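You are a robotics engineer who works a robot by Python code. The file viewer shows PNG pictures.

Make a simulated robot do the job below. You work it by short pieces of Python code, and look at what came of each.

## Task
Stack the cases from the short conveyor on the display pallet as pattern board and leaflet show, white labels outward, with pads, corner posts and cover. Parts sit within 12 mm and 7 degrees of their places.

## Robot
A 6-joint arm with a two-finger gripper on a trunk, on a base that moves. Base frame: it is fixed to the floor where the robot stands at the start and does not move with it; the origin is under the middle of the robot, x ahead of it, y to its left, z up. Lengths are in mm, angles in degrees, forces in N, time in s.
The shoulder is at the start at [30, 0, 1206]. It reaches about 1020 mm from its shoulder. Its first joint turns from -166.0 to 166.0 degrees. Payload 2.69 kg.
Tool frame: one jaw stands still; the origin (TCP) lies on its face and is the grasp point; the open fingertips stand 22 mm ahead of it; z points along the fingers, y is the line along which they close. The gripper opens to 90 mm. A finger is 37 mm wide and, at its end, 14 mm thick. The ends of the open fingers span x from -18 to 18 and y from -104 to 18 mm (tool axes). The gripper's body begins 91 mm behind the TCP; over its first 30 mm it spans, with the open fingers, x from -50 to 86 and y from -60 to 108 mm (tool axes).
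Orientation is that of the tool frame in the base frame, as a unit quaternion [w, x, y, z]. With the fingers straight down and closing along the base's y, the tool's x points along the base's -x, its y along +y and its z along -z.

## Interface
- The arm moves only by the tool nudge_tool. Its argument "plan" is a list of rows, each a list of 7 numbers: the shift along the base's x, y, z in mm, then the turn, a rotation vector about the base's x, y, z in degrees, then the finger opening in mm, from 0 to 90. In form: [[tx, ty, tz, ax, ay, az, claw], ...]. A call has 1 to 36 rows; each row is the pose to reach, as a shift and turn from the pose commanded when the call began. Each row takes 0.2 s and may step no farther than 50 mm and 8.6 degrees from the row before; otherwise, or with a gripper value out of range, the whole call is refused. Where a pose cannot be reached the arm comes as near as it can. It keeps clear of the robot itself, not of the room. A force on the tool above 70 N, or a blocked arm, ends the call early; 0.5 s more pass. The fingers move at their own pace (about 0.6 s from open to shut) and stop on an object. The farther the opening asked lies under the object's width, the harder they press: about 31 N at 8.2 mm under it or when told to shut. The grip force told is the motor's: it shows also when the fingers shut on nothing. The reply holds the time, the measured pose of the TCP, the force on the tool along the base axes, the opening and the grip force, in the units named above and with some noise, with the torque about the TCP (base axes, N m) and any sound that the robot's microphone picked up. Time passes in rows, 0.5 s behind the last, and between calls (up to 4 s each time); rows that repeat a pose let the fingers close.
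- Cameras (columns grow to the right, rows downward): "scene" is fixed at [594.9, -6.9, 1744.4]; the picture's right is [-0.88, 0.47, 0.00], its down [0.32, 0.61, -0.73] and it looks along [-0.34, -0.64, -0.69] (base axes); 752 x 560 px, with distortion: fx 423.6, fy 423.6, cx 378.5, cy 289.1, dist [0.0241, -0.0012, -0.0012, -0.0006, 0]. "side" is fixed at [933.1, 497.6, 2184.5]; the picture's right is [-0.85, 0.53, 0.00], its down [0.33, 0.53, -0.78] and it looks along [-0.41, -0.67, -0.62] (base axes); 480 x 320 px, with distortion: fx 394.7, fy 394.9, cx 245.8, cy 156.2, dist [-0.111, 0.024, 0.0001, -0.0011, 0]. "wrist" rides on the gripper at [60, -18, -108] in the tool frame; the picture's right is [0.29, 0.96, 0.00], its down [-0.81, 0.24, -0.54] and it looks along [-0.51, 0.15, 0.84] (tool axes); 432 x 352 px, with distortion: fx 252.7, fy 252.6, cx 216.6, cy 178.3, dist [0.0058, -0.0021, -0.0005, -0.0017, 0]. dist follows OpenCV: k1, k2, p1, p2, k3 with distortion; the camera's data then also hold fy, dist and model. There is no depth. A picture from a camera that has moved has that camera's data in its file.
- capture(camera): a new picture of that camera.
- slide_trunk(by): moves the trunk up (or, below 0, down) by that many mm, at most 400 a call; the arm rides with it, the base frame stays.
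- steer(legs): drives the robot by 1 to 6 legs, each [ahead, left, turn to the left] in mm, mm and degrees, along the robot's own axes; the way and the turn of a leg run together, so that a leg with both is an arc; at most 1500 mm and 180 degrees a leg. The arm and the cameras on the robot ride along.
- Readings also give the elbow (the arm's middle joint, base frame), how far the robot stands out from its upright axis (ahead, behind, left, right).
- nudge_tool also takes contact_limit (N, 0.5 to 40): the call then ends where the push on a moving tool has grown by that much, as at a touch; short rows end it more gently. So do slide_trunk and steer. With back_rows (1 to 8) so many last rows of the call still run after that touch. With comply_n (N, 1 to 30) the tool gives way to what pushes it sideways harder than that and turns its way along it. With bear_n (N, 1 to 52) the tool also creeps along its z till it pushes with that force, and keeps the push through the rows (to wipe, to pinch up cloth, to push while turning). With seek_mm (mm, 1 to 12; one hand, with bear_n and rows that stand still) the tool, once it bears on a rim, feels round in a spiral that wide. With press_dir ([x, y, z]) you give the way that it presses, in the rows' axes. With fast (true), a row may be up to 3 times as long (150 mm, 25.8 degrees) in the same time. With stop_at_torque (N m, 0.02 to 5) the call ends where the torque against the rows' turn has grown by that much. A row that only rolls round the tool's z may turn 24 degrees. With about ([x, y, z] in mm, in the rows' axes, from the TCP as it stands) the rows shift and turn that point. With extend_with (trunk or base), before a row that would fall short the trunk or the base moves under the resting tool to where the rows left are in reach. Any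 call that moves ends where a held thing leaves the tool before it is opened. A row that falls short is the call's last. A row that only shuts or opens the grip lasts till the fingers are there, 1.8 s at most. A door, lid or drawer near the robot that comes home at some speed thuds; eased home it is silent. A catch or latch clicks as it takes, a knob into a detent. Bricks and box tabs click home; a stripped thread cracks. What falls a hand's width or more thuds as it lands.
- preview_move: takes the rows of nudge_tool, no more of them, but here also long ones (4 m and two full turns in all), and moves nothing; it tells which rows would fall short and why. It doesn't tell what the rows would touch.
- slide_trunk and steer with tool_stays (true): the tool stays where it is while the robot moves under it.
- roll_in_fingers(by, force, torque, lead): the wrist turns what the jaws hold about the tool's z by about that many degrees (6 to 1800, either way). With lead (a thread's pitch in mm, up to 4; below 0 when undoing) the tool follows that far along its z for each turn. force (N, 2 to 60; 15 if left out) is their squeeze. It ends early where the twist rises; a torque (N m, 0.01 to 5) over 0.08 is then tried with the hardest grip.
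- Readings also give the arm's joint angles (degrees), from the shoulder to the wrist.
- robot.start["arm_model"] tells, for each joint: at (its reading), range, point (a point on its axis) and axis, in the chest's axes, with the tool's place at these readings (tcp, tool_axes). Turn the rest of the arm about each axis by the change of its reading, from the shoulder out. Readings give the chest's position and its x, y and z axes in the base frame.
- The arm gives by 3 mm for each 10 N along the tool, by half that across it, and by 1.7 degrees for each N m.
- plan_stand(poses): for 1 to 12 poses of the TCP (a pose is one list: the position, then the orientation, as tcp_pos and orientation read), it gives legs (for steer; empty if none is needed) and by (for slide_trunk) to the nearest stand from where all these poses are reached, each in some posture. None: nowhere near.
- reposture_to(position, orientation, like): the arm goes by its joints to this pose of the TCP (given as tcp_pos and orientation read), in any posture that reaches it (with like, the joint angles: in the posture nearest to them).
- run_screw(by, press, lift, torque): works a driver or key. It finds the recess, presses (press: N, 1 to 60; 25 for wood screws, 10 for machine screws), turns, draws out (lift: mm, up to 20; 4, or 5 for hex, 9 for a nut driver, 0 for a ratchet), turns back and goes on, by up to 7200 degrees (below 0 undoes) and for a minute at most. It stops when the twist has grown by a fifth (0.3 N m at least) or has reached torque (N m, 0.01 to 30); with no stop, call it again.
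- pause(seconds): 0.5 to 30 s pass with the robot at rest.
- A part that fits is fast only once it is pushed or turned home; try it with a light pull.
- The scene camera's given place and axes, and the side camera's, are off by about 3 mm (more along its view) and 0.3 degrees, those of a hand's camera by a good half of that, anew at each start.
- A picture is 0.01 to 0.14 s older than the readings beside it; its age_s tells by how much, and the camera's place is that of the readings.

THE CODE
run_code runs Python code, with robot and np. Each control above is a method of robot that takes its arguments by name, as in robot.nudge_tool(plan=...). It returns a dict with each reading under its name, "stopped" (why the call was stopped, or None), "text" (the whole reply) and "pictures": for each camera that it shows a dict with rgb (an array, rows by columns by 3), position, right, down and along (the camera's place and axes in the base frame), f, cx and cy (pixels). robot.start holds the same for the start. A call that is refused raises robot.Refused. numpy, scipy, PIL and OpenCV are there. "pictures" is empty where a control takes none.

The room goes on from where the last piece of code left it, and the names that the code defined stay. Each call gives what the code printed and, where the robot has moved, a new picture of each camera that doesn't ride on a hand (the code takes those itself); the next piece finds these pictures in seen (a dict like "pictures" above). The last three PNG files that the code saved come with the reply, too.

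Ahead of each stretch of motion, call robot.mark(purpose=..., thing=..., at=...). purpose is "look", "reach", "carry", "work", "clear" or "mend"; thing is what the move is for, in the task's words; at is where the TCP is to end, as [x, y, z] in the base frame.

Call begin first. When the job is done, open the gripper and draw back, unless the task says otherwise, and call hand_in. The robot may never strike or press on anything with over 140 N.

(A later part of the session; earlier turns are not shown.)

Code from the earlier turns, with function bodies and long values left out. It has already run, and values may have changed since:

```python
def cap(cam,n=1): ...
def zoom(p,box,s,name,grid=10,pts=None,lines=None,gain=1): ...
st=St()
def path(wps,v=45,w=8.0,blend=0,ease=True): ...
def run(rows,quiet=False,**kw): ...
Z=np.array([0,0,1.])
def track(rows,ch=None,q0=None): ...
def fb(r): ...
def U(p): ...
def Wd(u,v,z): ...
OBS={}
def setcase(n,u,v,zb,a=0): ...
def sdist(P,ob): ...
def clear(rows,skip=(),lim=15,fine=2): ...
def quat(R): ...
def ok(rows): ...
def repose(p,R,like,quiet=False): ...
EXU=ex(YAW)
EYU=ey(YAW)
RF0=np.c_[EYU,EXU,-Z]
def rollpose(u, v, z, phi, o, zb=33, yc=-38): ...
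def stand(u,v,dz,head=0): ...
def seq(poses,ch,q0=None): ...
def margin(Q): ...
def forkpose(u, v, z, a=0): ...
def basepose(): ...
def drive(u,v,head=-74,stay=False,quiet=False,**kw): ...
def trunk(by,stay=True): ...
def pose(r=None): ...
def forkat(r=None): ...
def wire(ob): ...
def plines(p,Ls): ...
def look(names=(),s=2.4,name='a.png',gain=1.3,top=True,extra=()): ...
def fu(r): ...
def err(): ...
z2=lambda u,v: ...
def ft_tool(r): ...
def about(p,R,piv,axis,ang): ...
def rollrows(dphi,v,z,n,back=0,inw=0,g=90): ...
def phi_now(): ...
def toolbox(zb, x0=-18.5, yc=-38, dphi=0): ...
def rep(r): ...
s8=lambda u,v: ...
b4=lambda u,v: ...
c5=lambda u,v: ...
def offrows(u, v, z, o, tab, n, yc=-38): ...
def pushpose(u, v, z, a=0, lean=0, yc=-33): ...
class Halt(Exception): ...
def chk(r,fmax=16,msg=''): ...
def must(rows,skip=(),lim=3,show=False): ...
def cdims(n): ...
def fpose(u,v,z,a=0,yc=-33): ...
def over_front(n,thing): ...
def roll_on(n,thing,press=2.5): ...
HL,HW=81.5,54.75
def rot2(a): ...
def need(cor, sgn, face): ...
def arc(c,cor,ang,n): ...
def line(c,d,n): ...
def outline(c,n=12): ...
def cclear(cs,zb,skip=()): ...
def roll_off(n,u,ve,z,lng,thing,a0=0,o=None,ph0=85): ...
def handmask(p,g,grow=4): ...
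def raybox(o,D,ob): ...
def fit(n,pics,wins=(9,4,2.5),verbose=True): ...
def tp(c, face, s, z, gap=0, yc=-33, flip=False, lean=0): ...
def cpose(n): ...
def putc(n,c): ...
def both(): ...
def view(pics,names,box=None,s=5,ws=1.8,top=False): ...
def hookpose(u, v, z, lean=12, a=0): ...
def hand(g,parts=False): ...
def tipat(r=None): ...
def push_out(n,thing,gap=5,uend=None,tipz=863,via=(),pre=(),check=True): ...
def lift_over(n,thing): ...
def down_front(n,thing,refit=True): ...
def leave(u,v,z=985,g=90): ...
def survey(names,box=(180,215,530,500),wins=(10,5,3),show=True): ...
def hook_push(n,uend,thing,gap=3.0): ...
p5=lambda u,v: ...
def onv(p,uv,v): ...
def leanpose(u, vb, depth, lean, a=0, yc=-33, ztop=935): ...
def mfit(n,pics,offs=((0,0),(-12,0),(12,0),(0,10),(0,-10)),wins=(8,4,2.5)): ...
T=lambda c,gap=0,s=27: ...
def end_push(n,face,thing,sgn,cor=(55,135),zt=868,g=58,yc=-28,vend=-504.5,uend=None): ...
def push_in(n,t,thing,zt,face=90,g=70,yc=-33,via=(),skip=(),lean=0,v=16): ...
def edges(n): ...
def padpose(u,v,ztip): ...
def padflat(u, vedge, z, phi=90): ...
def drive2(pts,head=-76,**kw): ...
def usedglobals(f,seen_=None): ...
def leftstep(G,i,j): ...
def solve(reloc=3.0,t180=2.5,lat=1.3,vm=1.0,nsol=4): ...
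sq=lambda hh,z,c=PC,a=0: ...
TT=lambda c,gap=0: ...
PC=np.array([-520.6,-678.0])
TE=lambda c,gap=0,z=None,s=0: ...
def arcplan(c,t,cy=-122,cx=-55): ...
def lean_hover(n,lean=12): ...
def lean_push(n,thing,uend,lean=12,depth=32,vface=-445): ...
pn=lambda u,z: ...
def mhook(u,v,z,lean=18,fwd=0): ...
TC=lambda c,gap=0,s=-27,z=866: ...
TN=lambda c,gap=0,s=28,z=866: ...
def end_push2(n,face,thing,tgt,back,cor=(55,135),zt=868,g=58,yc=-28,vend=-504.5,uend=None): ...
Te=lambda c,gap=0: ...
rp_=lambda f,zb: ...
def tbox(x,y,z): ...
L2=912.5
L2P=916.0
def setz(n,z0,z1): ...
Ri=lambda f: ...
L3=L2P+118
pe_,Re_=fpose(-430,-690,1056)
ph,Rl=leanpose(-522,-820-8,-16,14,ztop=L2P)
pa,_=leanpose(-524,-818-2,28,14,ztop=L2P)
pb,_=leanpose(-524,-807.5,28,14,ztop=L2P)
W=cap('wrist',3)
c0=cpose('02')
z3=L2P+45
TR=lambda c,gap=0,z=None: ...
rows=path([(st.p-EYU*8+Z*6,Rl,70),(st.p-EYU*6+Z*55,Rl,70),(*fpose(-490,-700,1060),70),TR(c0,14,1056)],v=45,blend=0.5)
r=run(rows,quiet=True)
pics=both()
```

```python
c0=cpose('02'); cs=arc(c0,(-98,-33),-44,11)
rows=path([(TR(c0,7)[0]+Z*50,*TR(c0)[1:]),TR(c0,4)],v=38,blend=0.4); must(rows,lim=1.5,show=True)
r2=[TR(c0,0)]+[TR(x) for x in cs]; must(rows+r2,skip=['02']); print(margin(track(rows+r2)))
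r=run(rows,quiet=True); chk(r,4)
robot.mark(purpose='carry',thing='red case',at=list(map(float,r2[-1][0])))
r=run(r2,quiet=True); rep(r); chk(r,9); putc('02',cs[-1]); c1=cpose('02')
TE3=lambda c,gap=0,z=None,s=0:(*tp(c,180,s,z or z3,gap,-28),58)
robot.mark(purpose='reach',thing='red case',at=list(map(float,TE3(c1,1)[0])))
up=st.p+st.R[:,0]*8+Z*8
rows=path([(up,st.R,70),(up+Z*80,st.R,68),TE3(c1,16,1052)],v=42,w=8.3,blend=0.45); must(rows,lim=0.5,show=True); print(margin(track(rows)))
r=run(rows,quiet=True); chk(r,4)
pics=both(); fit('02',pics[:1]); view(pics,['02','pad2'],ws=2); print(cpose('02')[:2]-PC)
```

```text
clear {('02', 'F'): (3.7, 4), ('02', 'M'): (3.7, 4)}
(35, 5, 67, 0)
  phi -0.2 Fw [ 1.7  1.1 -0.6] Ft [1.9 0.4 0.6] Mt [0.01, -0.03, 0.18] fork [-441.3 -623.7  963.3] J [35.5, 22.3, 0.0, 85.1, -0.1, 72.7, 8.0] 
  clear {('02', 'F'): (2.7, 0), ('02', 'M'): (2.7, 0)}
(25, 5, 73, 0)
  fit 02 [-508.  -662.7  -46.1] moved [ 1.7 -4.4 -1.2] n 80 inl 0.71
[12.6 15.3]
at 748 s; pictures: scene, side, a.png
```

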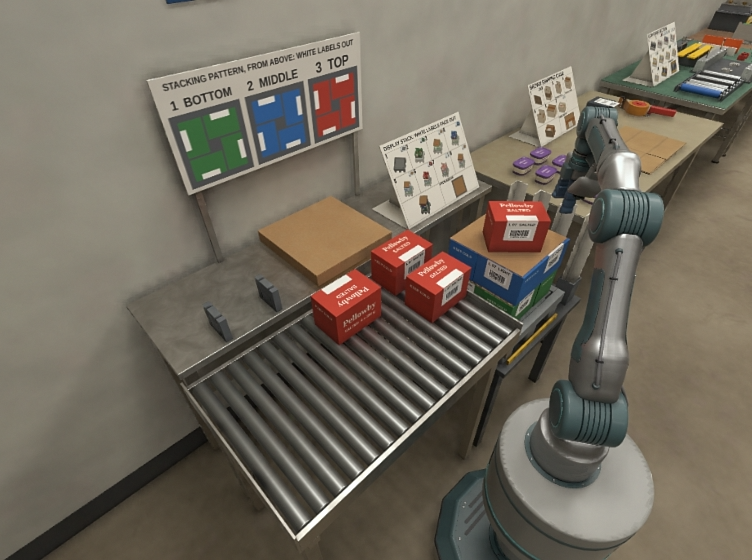

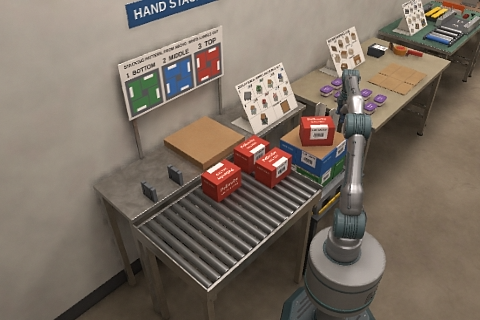

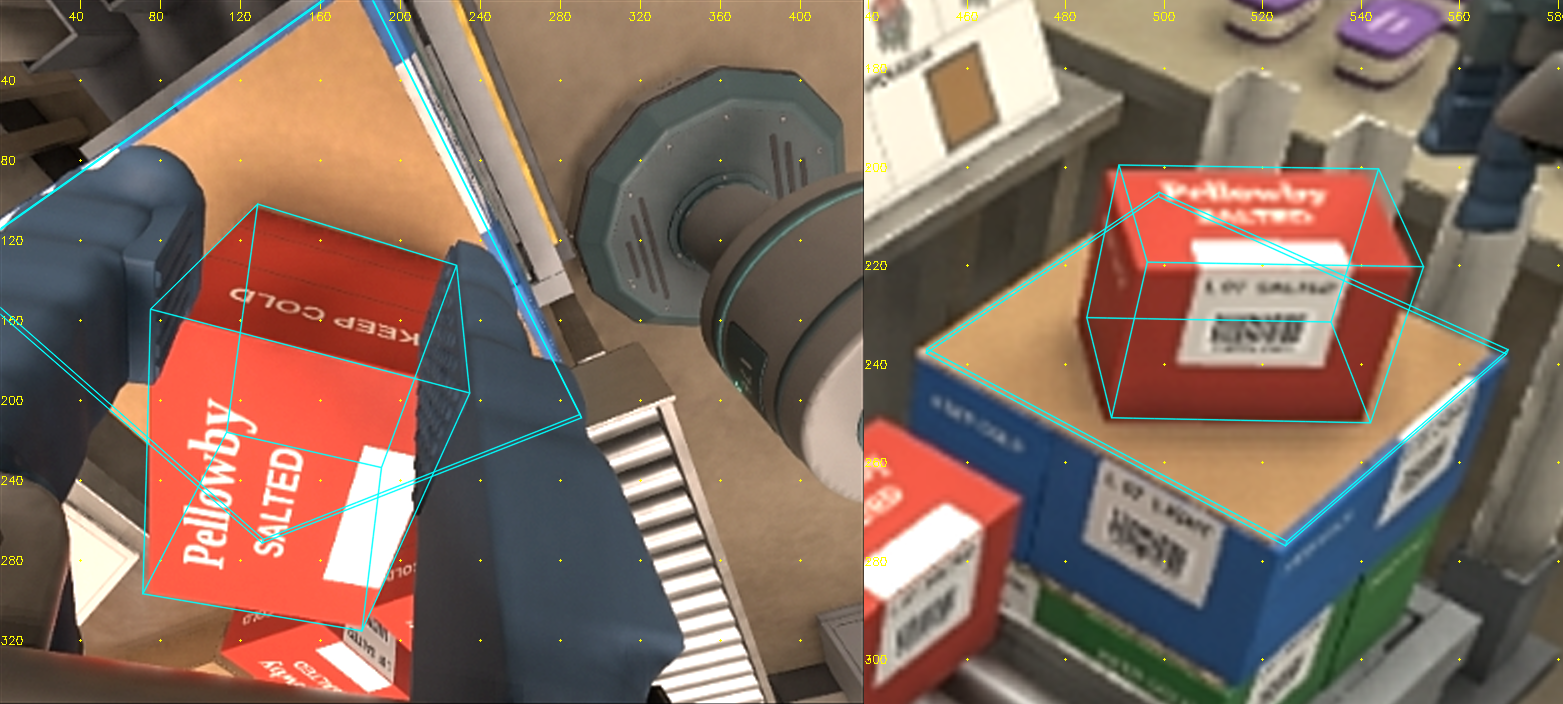

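```python
c1=cpose('02'); ob=OBS['02']; xs=fit('02',pics[1:],wins=(5,2.5)); OBS['02']=ob; bias3=xs-c1; print('bias',bias3)
tB3=np.array([PC[0]+137-HW,PC[1]-137+HL,-90.])
cs=arc(c1,(53,-117),-90-c1[2],11); print(cs[-1]-tB3)
rows=path([(TE3(c1,7)[0]+Z*50,*TE3(c1)[1:]),TE3(c1,4)],v=38,blend=0.4); must(rows,lim=1.5,show=True); r=run(rows,quiet=True); chk(r,4)
robot.mark(purpose='carry',thing='red case',at=list(map(float,TE3(tB3)[0])))
rows=[TE3(c1,0)]+[TE3(x) for x in cs[:7]]; must(rows+[TE3(x) for x in cs[7:]],skip=['02'],show=True)
r=run(rows,quiet=True); rep(r); chk(r,9); putc('02',cs[6]+bias3)
pics=[cap('wrist',2),cap('scene',8)]; xs=fit('02',pics[1:],wins=(5,2.5)); view(pics,['02'],ws=2); print('off',xs-bias3-cs[6]); putc('02',cs[6])
```

```text
fit 02 [-500.3 -664.9  -45.4] moved [ 7.7 -2.2  0.7] n 191 inl 0.95
bias [ 7.7 -2.2  0.7]
[-0.3  4.5  0. ]
  clear {('02', 'F'): (3.5, 3), ('02', 'M'): (3.5, 3)}
  clear {}
  phi 0.2 Fw [0.2 3.  0.6] Ft [ 2.8  1.  -0.6] Mt [0.01, -0.06, -0.05] fork [-496.6 -605.5  962.9] J [42.7, 20.2, 0.0, 88.3, 0.1, 71.1, -60.6] 
  fit 02 [-449.7 -701.2  -70.5] moved [ 0.4 -0.2  2.8] n 125 inl 1.00
off [ 0.4 -0.2  2.8]
at 752 s; pictures: scene, side, a.png
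```

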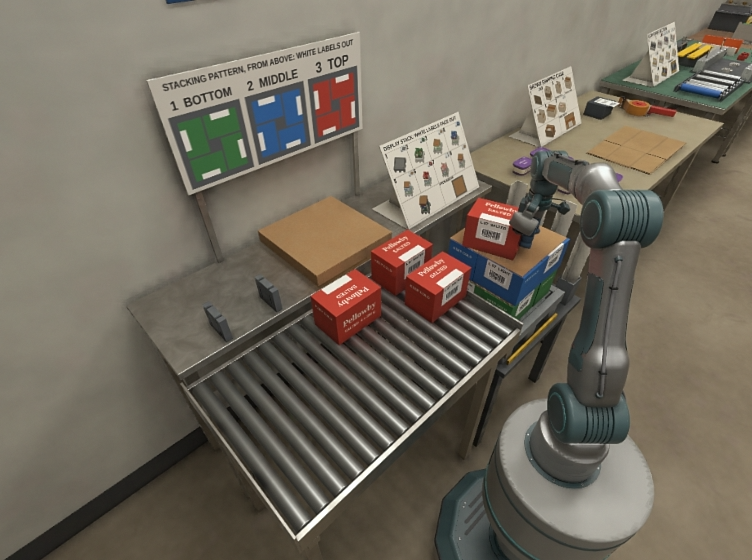

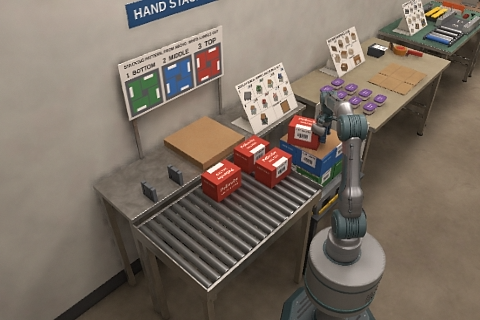

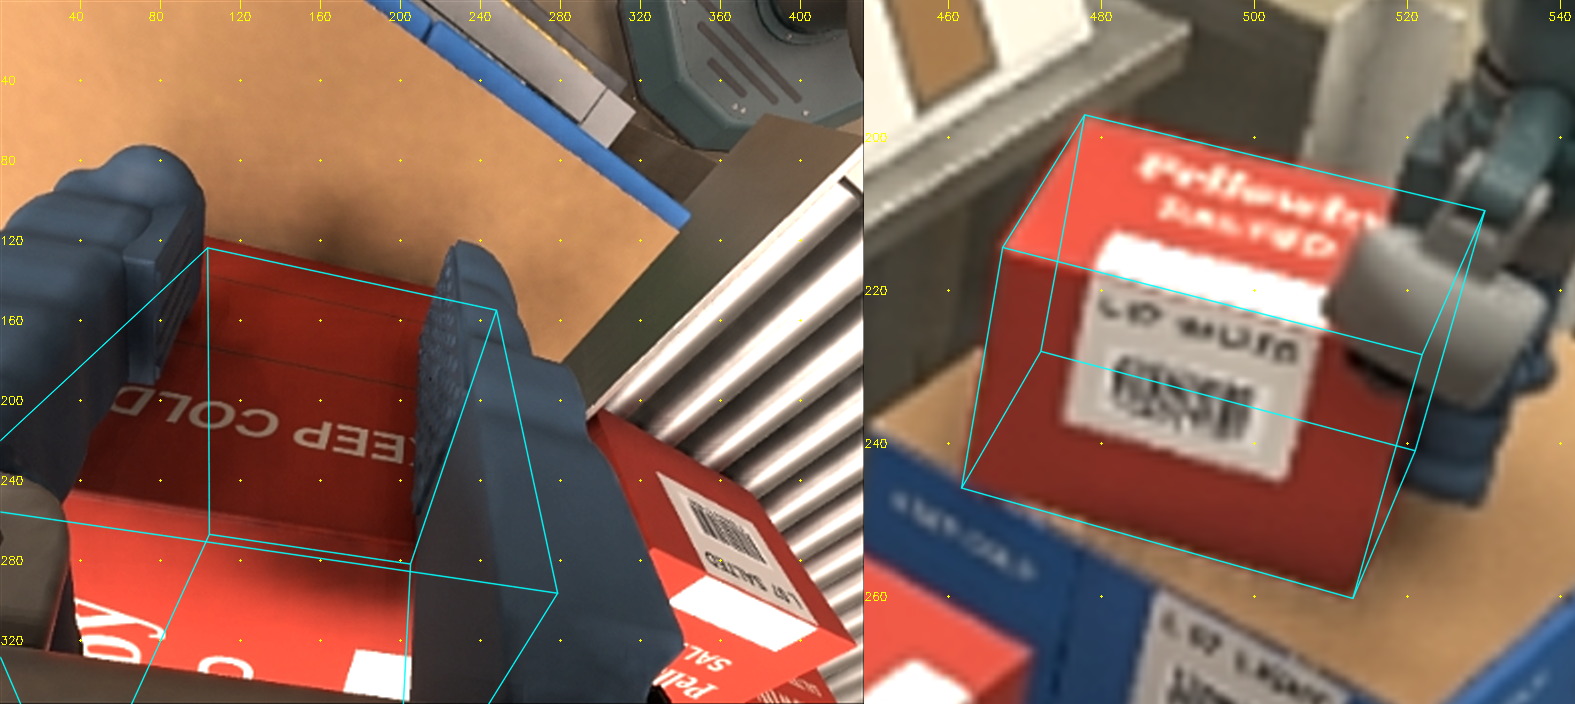

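```python
c=xs-bias3; print(c)
def solve_cor(c,t):
    A=rot2(t[2])-rot2(c[2]); return -np.linalg.solve(A,np.array(t[:2])-c[:2])
t=tB3+[-0.5,3,0]; cor=solve_cor(c,t); print(cor,need(cor,-1,180))
cs2=arc(c,cor,t[2]-c[2],6)
rows=[TE3(c,3,s=-3),TE3(c,3,s=-9),TE3(c,0,s=-9)]+[TE3(x,s=-9) for x in cs2[:4]]; must(rows,skip=['02'])
r=run(rows,quiet=True); rep(r); chk(r,9); putc('02',cs2[3]+bias3)
pics=[cap('wrist',2),cap('scene',8)]; xs=fit('02',pics[1:],wins=(5,2.5)); putc('02',cs2[3]); view(pics,['02'],ws=2); print('off',xs-bias3-cs2[3])
```

```text
[-457.4 -699.   -71.2]
[  40.3 -104.4] (-12, -61)
  phi 0.1 Fw [ 0.1  1.4 -1. ] Ft [1.4 0.3 1. ] Mt [0.03, -0.01, -0.06] fork [-471.6 -622.   962.8] J [39.2, 20.4, 0.0, 88.2, 0.0, 71.2, -47.6] 
  fit 02 [-433.9 -721.6  -81.1] moved [ 2.2 -0.1  1.9] n 122 inl 0.96
off [ 2.2 -0.1  1.9]
at 753 s; pictures: scene, side, a.png
```

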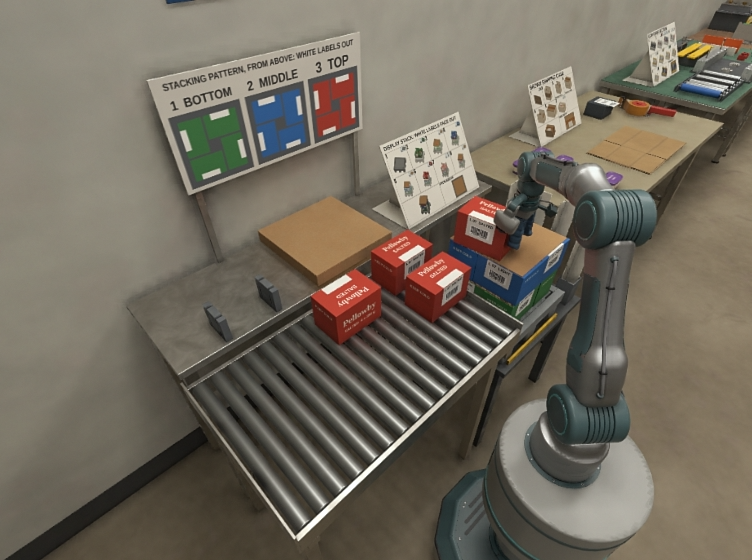

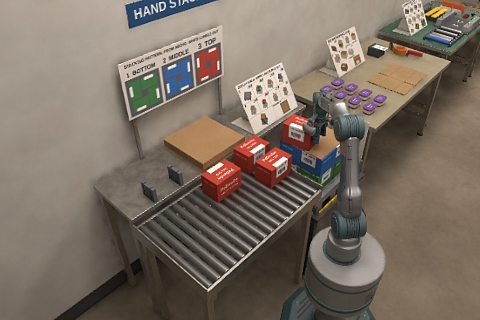

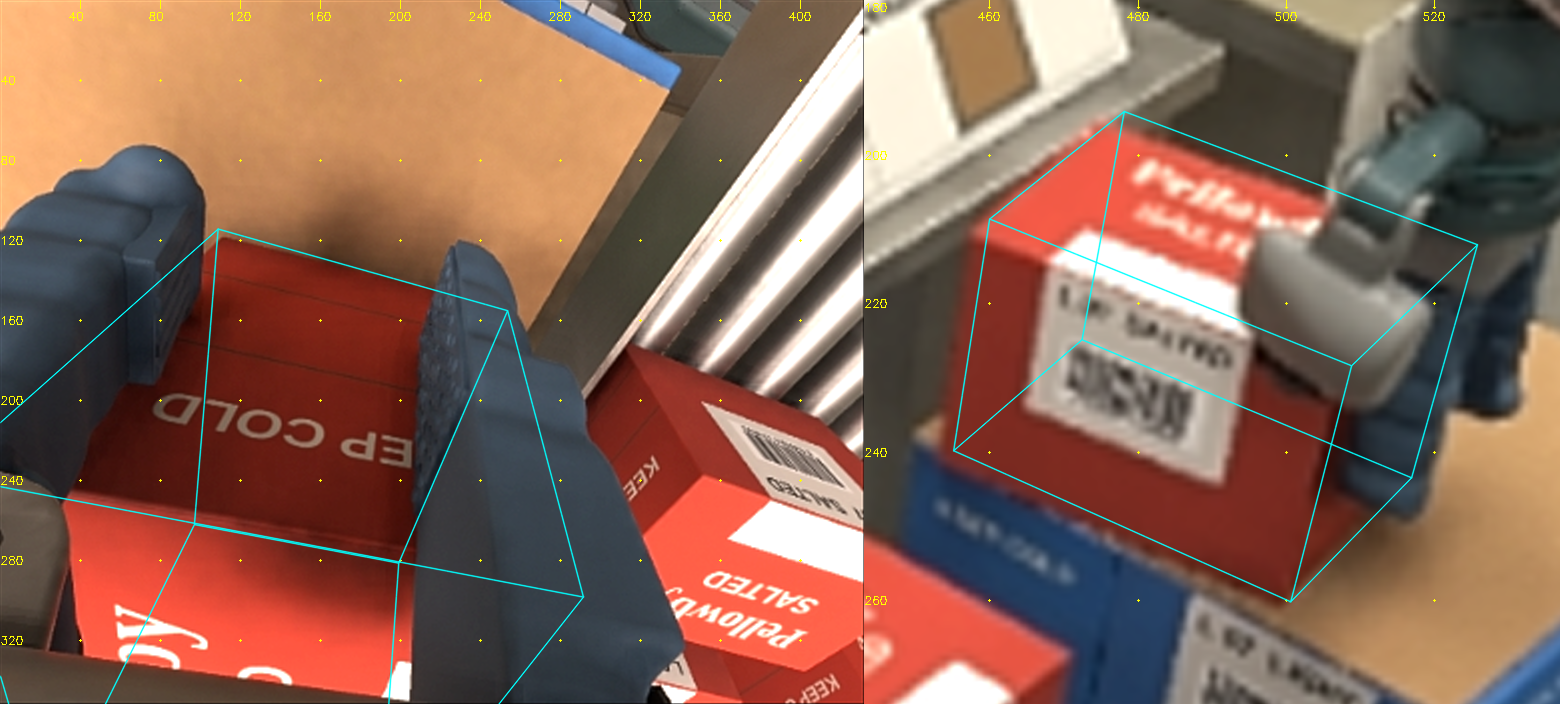

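```python
t=np.array([-439.5,-730.5,-91.5]); cc=cs2[3]
rows=[TE3(cc+(t-cc)*f,s=-9) for f in (0.35,0.7,0.92,1)]
r=run(rows,quiet=True); rep(r); chk(r,9); putc('02',tB3)
pe_,Re_=fpose(-462,-592,1072)
robot.mark(purpose='clear',thing='red case',at=list(map(float,pe_)))
rows=path([(st.p+EYU*10+Z*10,st.R,58),(st.p+EYU*20+Z*70,st.R,74),(pe_,Re_,90)],v=42,blend=0.5); must(rows,lim=0.5); r=run(rows,quiet=True); chk(r,4)
pics=[cap('wrist',3),cap('scene',6)]; fit('02',pics[:1],wins=(6,3)); view(pics,['02','pad2'],ws=2.2); print(edges('02'))
```

```text
phi 0.2 Fw [-0.9  4.6  0.3] Ft [ 4.6 -1.  -0.3] Mt [-0.04, -0.1, -0.09] fork [-456.1 -629.7  961.8] J [37.0, 20.2, 0.0, 88.4, 0.1, 71.0, -37.6] 
  fit 02 [-433.2 -730.   -87.9] moved [5.2 3.5 2.1] n 95 inl 0.83
(array([  29.8, -135.4]), array([145.1,  31.4]))
at 756 s; pictures: scene, side, a.png
```

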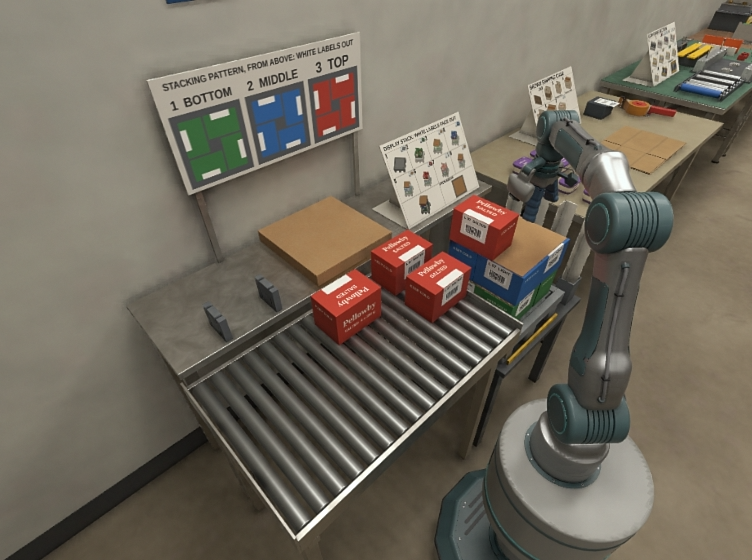

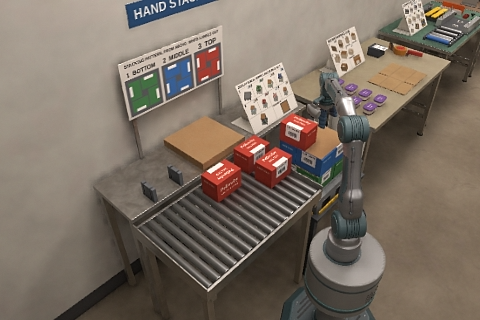

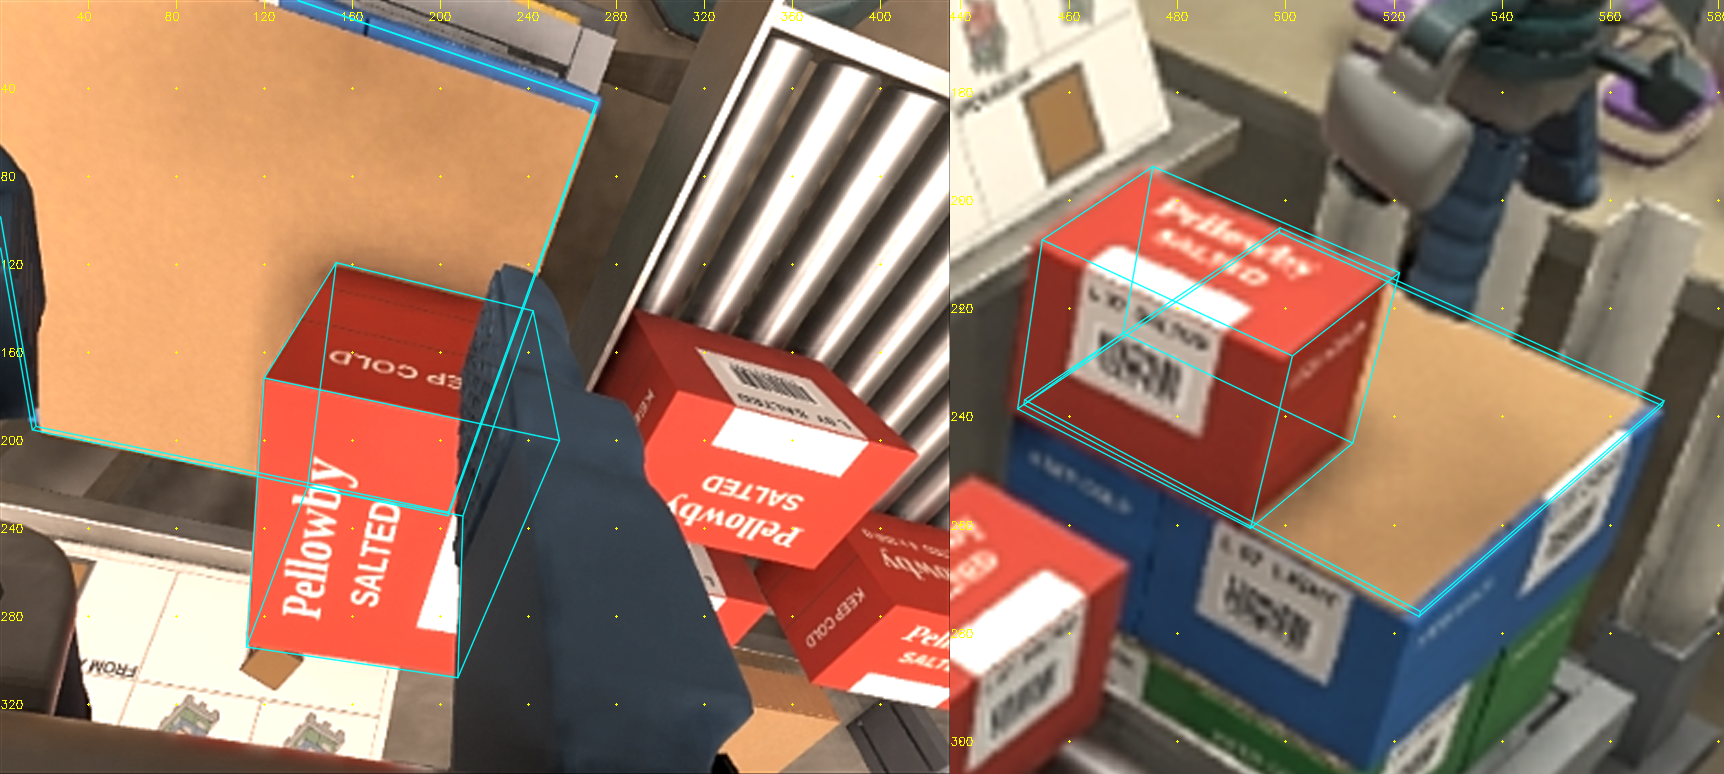

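```python
c=cpose('02'); vf=-775; uf=c[0]+HW+(c[1]-vf)*np.tan(np.radians(2.1))
p0,Rh_=hookpose(uf+5,vf,L3-20); p1,_=hookpose(uf-6.0,vf,L3-20)
rows=path([(p0+Z*45,Rh_,90),(p0,Rh_,90)],v=36,blend=0.4); must(rows,lim=1,show=True); print(margin(track(rows)))
robot.mark(purpose='work',thing='red case',at=list(map(float,p1)))
r=run(rows,quiet=True); chk(r,3); print(U(err()))
r=run([(p0+(p1-p0)*f,Rh_,90) for f in (0.25,0.5,0.75,0.92,1)],quiet=True); rep(r); chk(r,10)
W=cap('wrist',3); putc('02',[PC[0]+136.5-HW,-730.5,-89.6]); view([W],['02','20','pad2'],ws=2.4,top=True)
```

```text
clear {('02', 'F'): (4.6, 8), ('02', 'M'): (12.4, 8)}
(29, 5, 80, 0)
[ 0.5 -1.6 -1.7]
  phi 0.4 Fw [ 3.3 -1.2 -0.9] Ft [-1.2  3.4  0.2] Mt [-0.11, -0.05, 0.08] fork [-419.1 -776.3 1023. ] J [22.4, 31.4, 0.0, 63.4, -10.5, 80.1, -23.0]
at 759 s; pictures: scene, side, a.png
```

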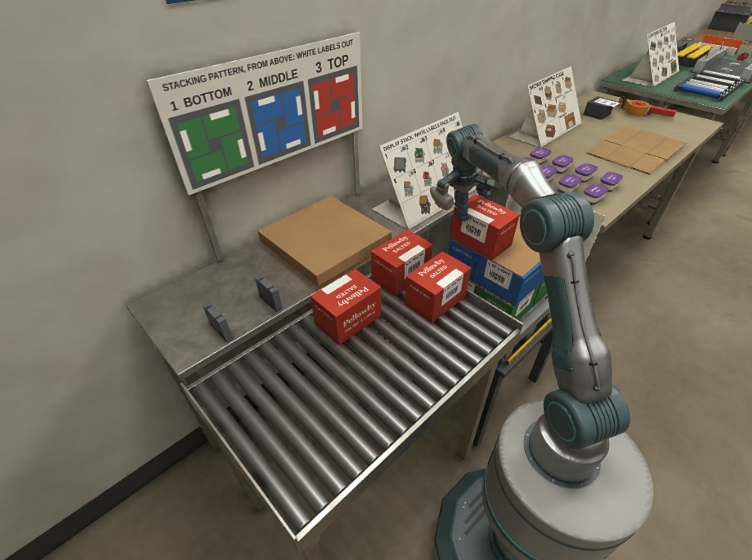

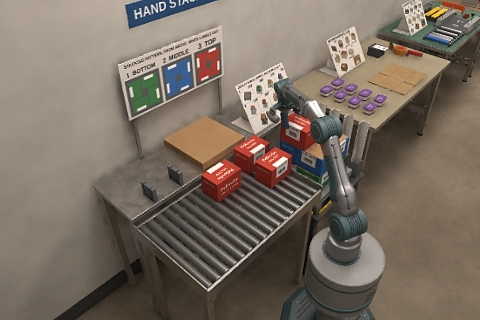

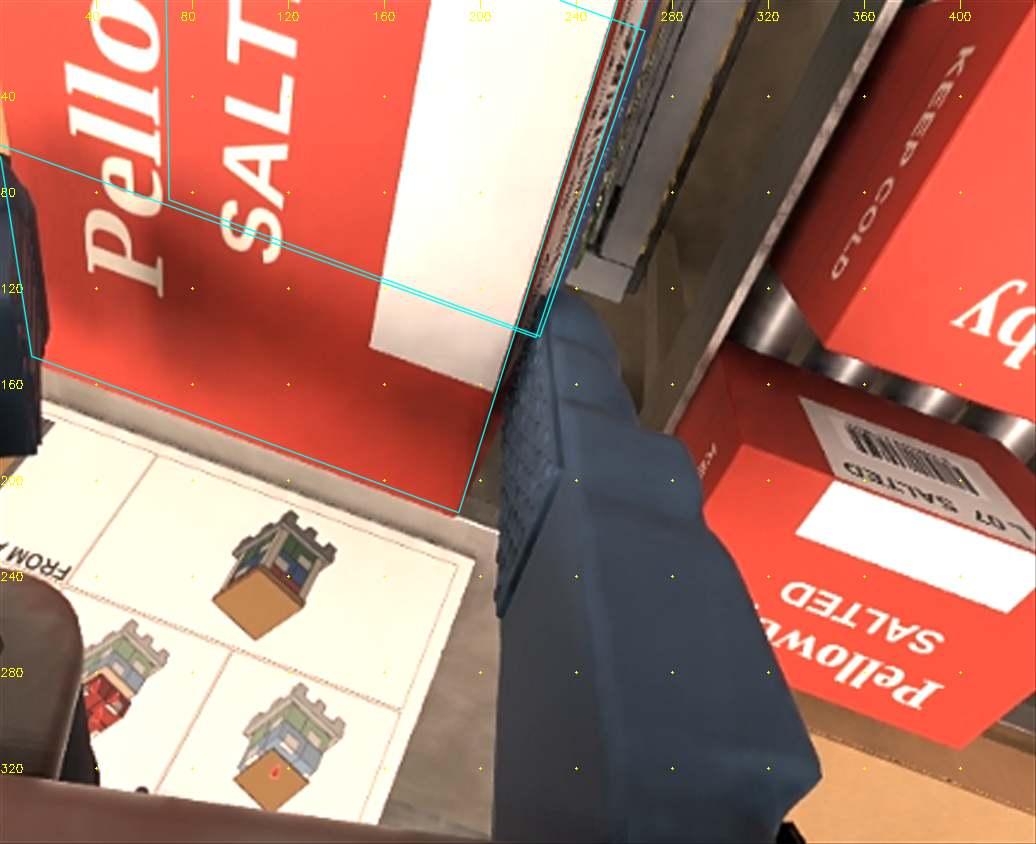

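```python
putc('02',[PC[0]+136.5-HW,-731.5,-89.7]); OBS['pad2']=(np.array([-522,-682,(L2+L2P)/2]),np.array([135.5,135.5,1.8]),0.3)
b,_=basepose(); BU_=190; sh=BU_-b[0]
pe_,Re_=fpose(45-sh,-850,1000)
robot.mark(purpose='reach',thing='red case',at=list(map(float,fpose(45,-922,863)[0])))
rows=path([(st.p+EXU*7+Z*5,st.R,90),(st.p+EXU*12+Z*45,st.R,90),(fpose(-300,-820,1055)[0],RF0,75),(pe_,Re_,70)],v=45,blend=0.5); must(rows,lim=0.5,show=True); r=run(rows,quiet=True); chk(r,4)
r=drive(BU_,-172,-76)
S=cap('scene',5); fit('10',[S],wins=(6,3))
push_out('10','red case',gap=5)
c=cpose('10')
robot.mark(purpose='reach',thing='red case',at=list(map(float,fpose(c[0],-420,828,0,-38)[0])))
up=st.p-EYU*5; up[2]=960+22
rows=path([(st.p-EYU*5+Z*8,st.R,st.g),(up,st.R,90)],v=44,blend=0.4); must(rows,lim=0.5); r=run(rows,quiet=True); chk(r,4)
r=drive(c[0]+548,-166,-76,stay=True)
S=cap('scene',5); fit('10',[S],wins=(6,3)); view([S],['10'])
```

```text
clear {('02', 'F'): (4.4, 0), ('02', 'M'): (17.2, 0)}
t 763.6 tcp [304.6, -789.7, 1025.2] F [-1.1, -0.3, 0.2] M [-0.01, -0.04, 0.0] open 69.9 0.2 J [7.9, 36.8, 0.0, 55.6, -0.1, 87.7, -9.7] stop None
  base [ 187.1 -168.3] -76.0 tcp [  75.1 -843.1 1025.2]
  fit 10 [  45.5 -841.7   -0.4] moved [ 0.8  2.4 -1. ] n 164 inl 0.99
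  fit 10 [  49.1 -843.1   -0.2] moved [ 3.7 -1.5  0.1] n 36 inl 0.92
  phi 0.1 Fw [-0.7 -4.9  1.6] Ft [-4.9 -0.7 -1.6] Mt [0.14, 0.04, -0.18] fork [  41.6 -574.1  860.8] J [14.0, 5.6, 0.0, 125.6, -0.2, 48.6, -16.0] 
  face at -446.1
t 782.2 tcp [243.0, -536.0, 978.6] F [-0.7, 0.2, -0.7] M [0.02, -0.01, 0.04] open 90.1 0.0 J [51.6, 35.0, 0.0, 65.5, 0.0, 79.2, -53.4] stop None
  base [ 603.2 -165.5] -75.7 tcp [  85.8 -582.2  978.6]
  fit 10 [  40.1 -502.2    0.5] moved [-6.6 -1.4  0.5] n 84 inl 0.99
at 782 s; pictures: scene, side, a.png
```

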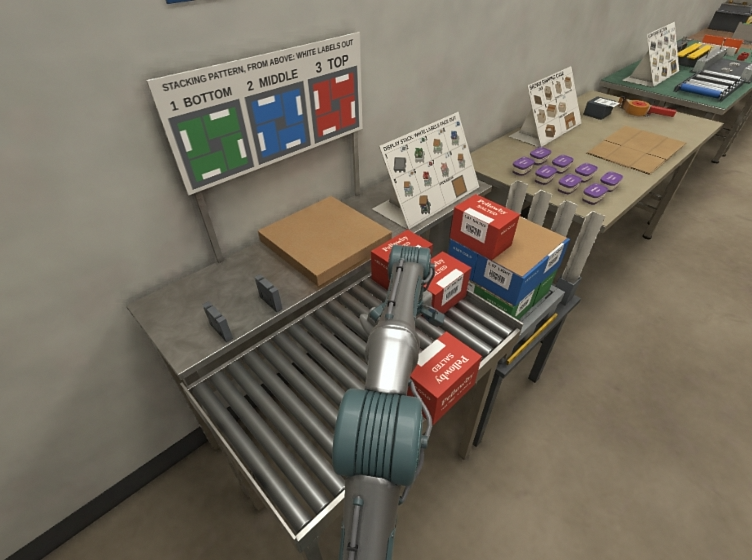

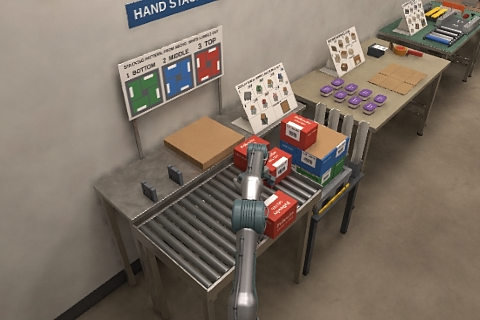

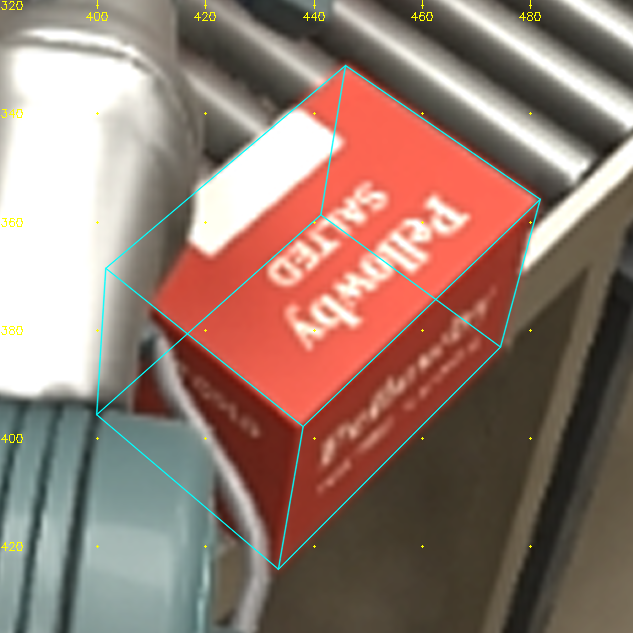

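```python
def front_and_on(n,thing):
    u,v,a,hd,lng=cdims(n); p4,R4=fpose(u,v+hd+18.5+8,960,0,-38 if lng else -31)
    if np.linalg.norm(p4-st.p)>15:
        rows=path([(p4,R4,90 if lng else 66)],v=44); must(rows,lim=1); r=run(rows,quiet=True); chk(r,4)
    w=cap('wrist',2); x0=cpose(n); x=fit(n,[w],wins=(6,3))
    if x is None or np.abs(x-x0).max()>7: putc(n,x0); view([w],[n]); raise Halt('fit')
    putc(n,[(x[0]+x0[0])/2,x[1],x[2]]); down_front(n,thing); roll_on(n,thing)
front_and_on('10','red case')
UD=-579.5
robot.mark(purpose='carry',thing='red case',at=list(map(float,rollpose(UD,-541,914.5,0,24,29)[0])))
r=drive(-35,-168,-76); rep(r)
roll_off('10',UD,-541,914.5,True,'red case'); setz('10',L2P,L3)
pics=[cap('wrist',3),cap('scene',6)]; view(pics,['10','pad2'],ws=2)
```

```text
fit 10 [  37.9 -501.1   -0. ] moved [-2.1  1.1 -0.5] n 78 inl 0.97
  phi -0.2 Fw [ 0.4 -0.2  0.2] Ft [-0.2  0.4 -0.2] Mt [0.01, -0.04, -0.02] fork [  39.9 -424.2  827.3] J [64.7, 30.3, 0.0, 94.4, -0.2, 55.3, -66.4] stopped in row 5: the force on the tool changed by as much as was asked; the commanded pose now lies on the row's line, as far along as the tool got
  phi 39.2 Fw [0.7 7.5 2.8] Ft [ 4.   0.7 -6.9] Mt [0.17, -0.39, 0.11] fork [  40.8 -430.9  794.5] J [80.6, 33.1, 0.0, 106.9, 55.6, 49.5, -123.4] 
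  phi 88.4 Fw [  0.4   0.1 -11.3] Ft [11.3  0.3  0.2] Mt [0.0, -0.32, 0.43] fork [  39.8 -392.   779.6] J [95.4, 56.7, 0.0, 103.6, 83.1, 90.8, -160.0] 
  weight 11.3 CoM y,z -38.0 -28.0
t 813.5 tcp [-440.8, -516.2, 781.0] F [1.1, -0.4, -10.4] M [-0.15, -0.47, -0.02] open 90.1 0.0 J [95.3, 56.4, 0.0, 104.0, 83.1, 90.7, -160.2] stop None
  base [ -37.9 -165.6] -75.5 tcp [-566.  -374.7  781. ]
  phi 88.3 Fw [  0.9  -0.7 -10.4] Ft [10.4  0.9  1. ] Mt [0.01, -0.27, 0.41] fork [-604.1 -396.5  780. ] J [95.3, 56.4, 0.0, 104.0, 83.1, 90.7, -160.2] 
  joints (12, 6, 52, 0)
  phi 43.8 Fw [ 2.9  7.  -6.3] Ft [ 9.4  2.8 -0.3] Mt [0.32, 0.09, 0.44] fork [-580.8 -502.7  891.8] J [74.4, 24.0, 0.0, 106.3, 56.5, 53.5, -112.3] 
  phi 0.1 Fw [ 1.1  5.7 -0.6] Ft [5.7 1.1 0.6] Mt [0.09, -0.05, 0.14] fork [-582.  -498.   923.4] J [57.6, 26.3, 0.0, 85.1, 0.1, 68.4, -58.9] 
  case at [-582.1 -570.8  971. ]
at 819 s; pictures: scene, side, a.png
```

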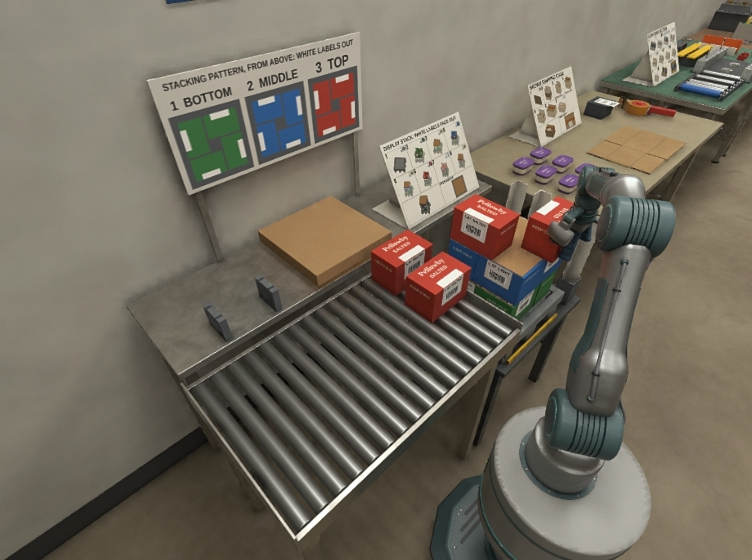

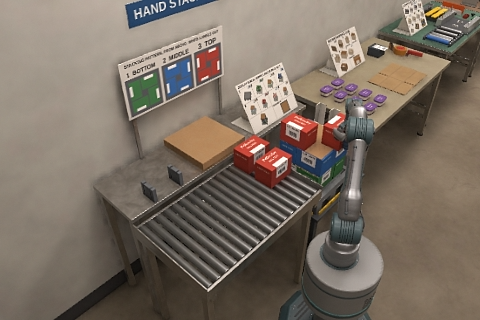

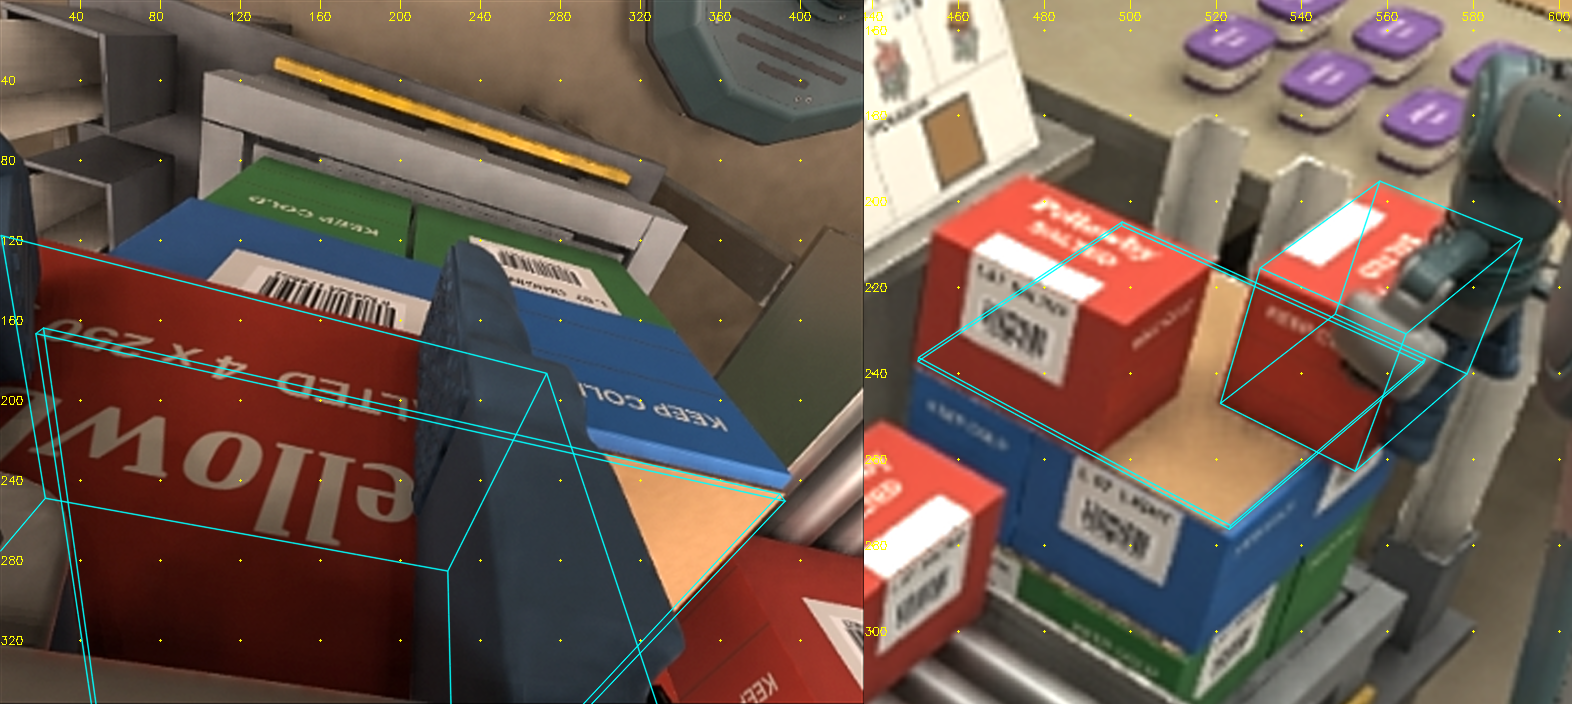

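```python
putc('10',[-581.5,-570.8,0])
tF3=np.array([-577.0,PC[1]-137+HW+1,0.])
push_in('10',tF3,'red case',z3,via=[[-581,-600,0],[-578.5,-690,0]],v=18)
pe_,Re_=fpose(-560,-620,1075)
robot.mark(purpose='clear',thing='red case',at=list(map(float,pe_)))
rows=path([(st.p+EYU*10+Z*10,st.R,70),(st.p+EYU*25+Z*75,st.R,80),(pe_,Re_,90)],v=42,blend=0.5); must(rows,lim=0.5); r=run(rows,quiet=True); chk(r,4)
pics=[cap('wrist',3),cap('scene',6)]; view(pics,['10','02','pad2'],ws=2.3,top=True)
```

```text
case clear {'02': 2.0}
  phi 0.0 Fw [-0.2  5.7 -1.3] Ft [ 5.7 -0.3  1.3] Mt [-0.12, -0.09, 0.13] fork [-583.8 -686.   962.6] J [44.2, 46.4, 0.0, 44.3, 0.0, 89.2, -45.4]
at 824 s; pictures: scene, side, a.png
```

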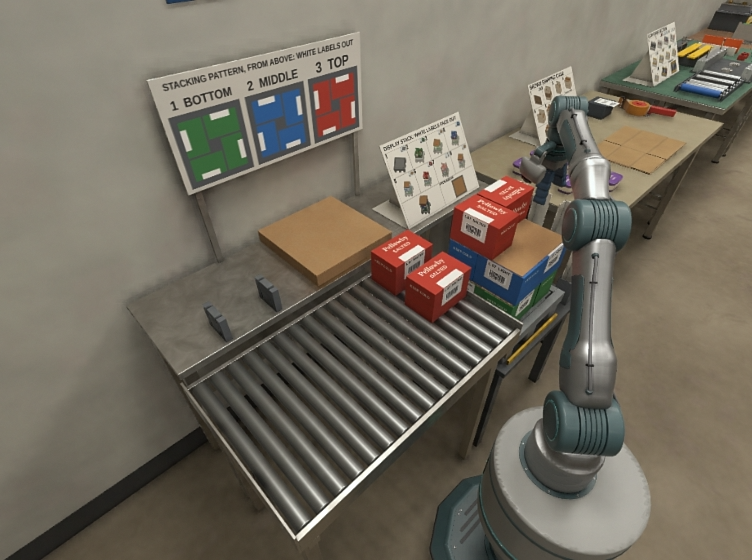

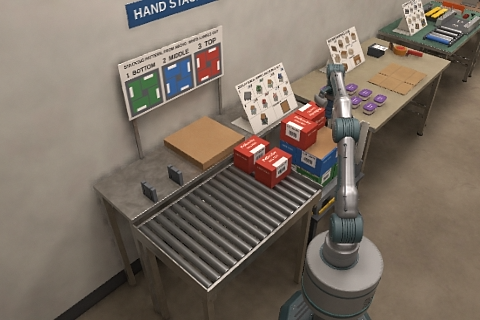

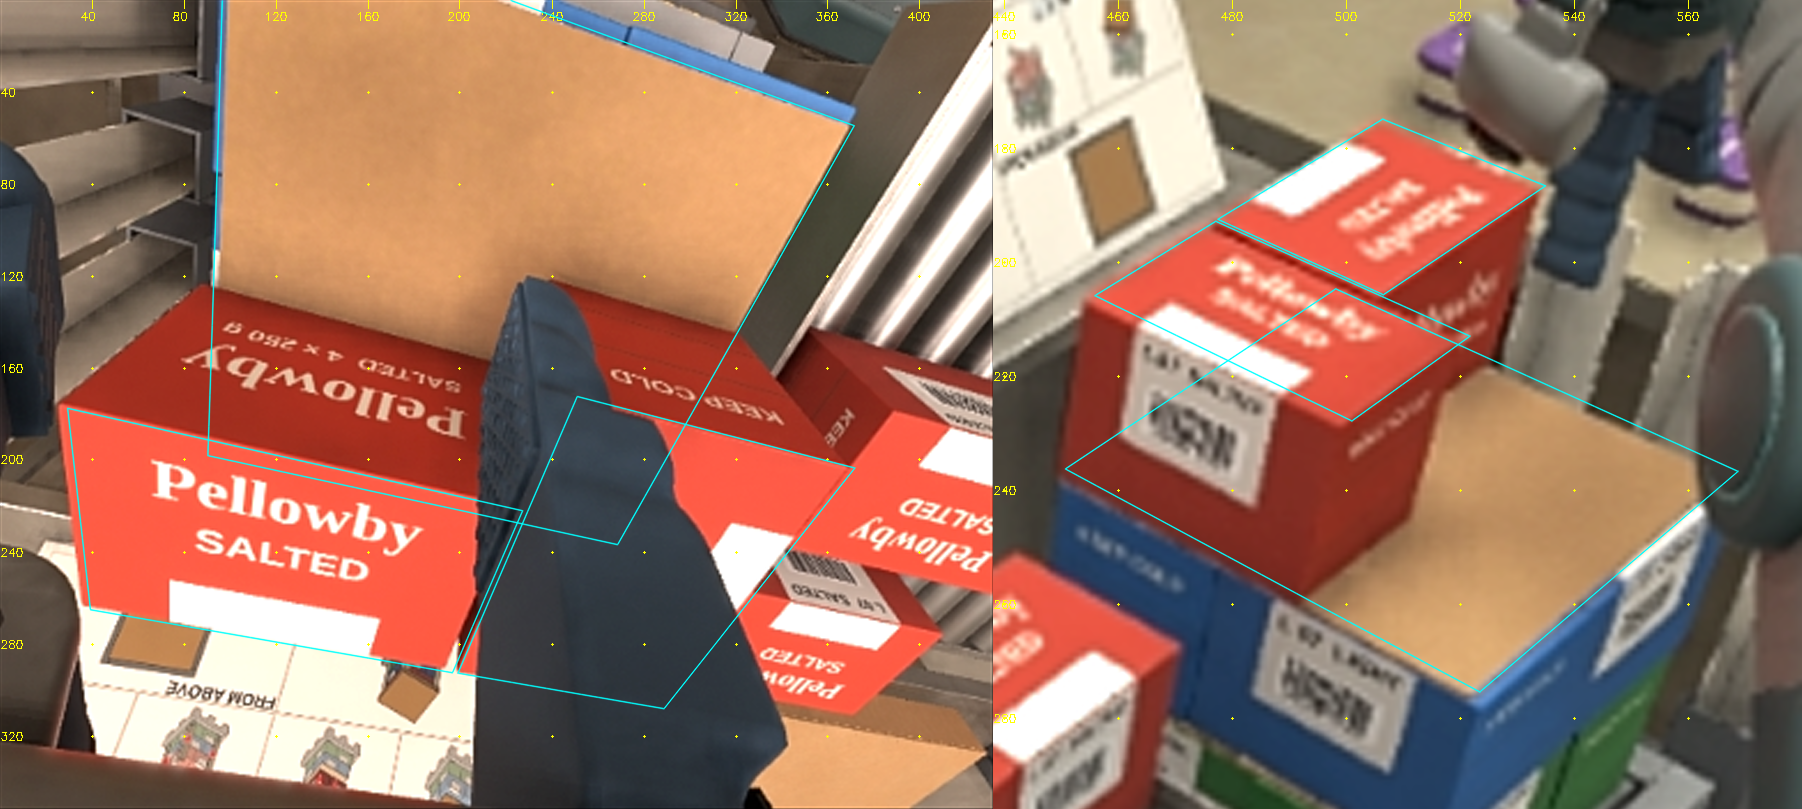

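```python
putc('10',[-580.3,-759,0])
b,_=basepose(); BU_=200; sh=BU_-b[0]
robot.mark(purpose='reach',thing='red case',at=list(map(float,fpose(-203,-795,863)[0])))
r=drive(BU_,-168,-76)
S=cap('scene',5); fit('13',[S],wins=(6,3))
push_out('13','red case',gap=4.5,uend=-200,pre=[(*fpose(-235,-700,1040),70)])
lift_over('13','red case')
r=drive(347,-166,-76,stay=True)
front_and_on('13','red case')
```

```text
t 826.3 tcp [-107.7, -673.7, 1095.3] F [0.6, -0.5, 0.5] M [0.03, 0.02, 0.0] open 87.1 0.0 J [47.6, 36.4, 0.0, 45.2, 0.2, 98.3, -49.2] stop None
  base [ 202.8 -172.9] -76.1 tcp [-289.2 -617.9 1095.3]
  fit 13 [-203.2 -717.1    0.1] moved [ 0.1  0.4 -0.1] n 195 inl 1.00
  fit 13 [-208.2 -717.7    0.4] moved [-5.  -0.6  0.3] n 36 inl 0.92
  phi 0.3 Fw [-0.1 -4.3  1.4] Ft [-4.3 -0.1 -1.4] Mt [0.03, 0.09, -0.16] fork [-204.1 -574.1  864.7] J [42.6, 21.3, 0.0, 102.6, 0.3, 55.7, -45.6] 
  face at -446.0
t 839.5 tcp [-45.8, -446.7, 984.3] F [0.4, -0.2, 0.2] M [-0.01, 0.04, 0.01] open 88.2 0.1 J [64.4, 20.9, 0.0, 87.6, 0.1, 71.4, -66.7] stop None
  base [ 341.7 -166.9] -76.2 tcp [-167.2 -416.8  984.3]
  fit 13 [-204.6 -501.8   -1.5] moved [-5.6 -1.  -1.5] n 89 inl 0.80
  phi 0.1 Fw [-0.3  0.6  0.5] Ft [ 0.6 -0.3 -0.5] Mt [0.03, -0.06, 0.03] fork [-198.7 -427.8  827.2] J [63.2, 27.8, 0.0, 98.6, 0.2, 53.4, -65.6] stopped in row 5: the force on the tool changed by as much as was asked; the commanded pose now lies on the row's line, as far along as the tool got
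  phi 39.7 Fw [0.2 8.4 4.5] Ft [ 3.6  0.2 -8.8] Mt [-0.05, -0.33, 0.11] fork [-200.2 -433.5  795.6] J [79.6, 30.7, 0.0, 111.1, 57.6, 48.4, -125.5] 
  phi 88.6 Fw [  0.2   0.6 -10.7] Ft [10.7  0.  -0.3] Mt [-0.01, -0.31, 0.46] fork [-198.8 -393.5  783.6] J [95.2, 55.0, 0.0, 108.0, 82.4, 90.9, -162.7] 
  weight 10.7 CoM y,z -43.0 -29.0
at 847 s; pictures: scene, side
```

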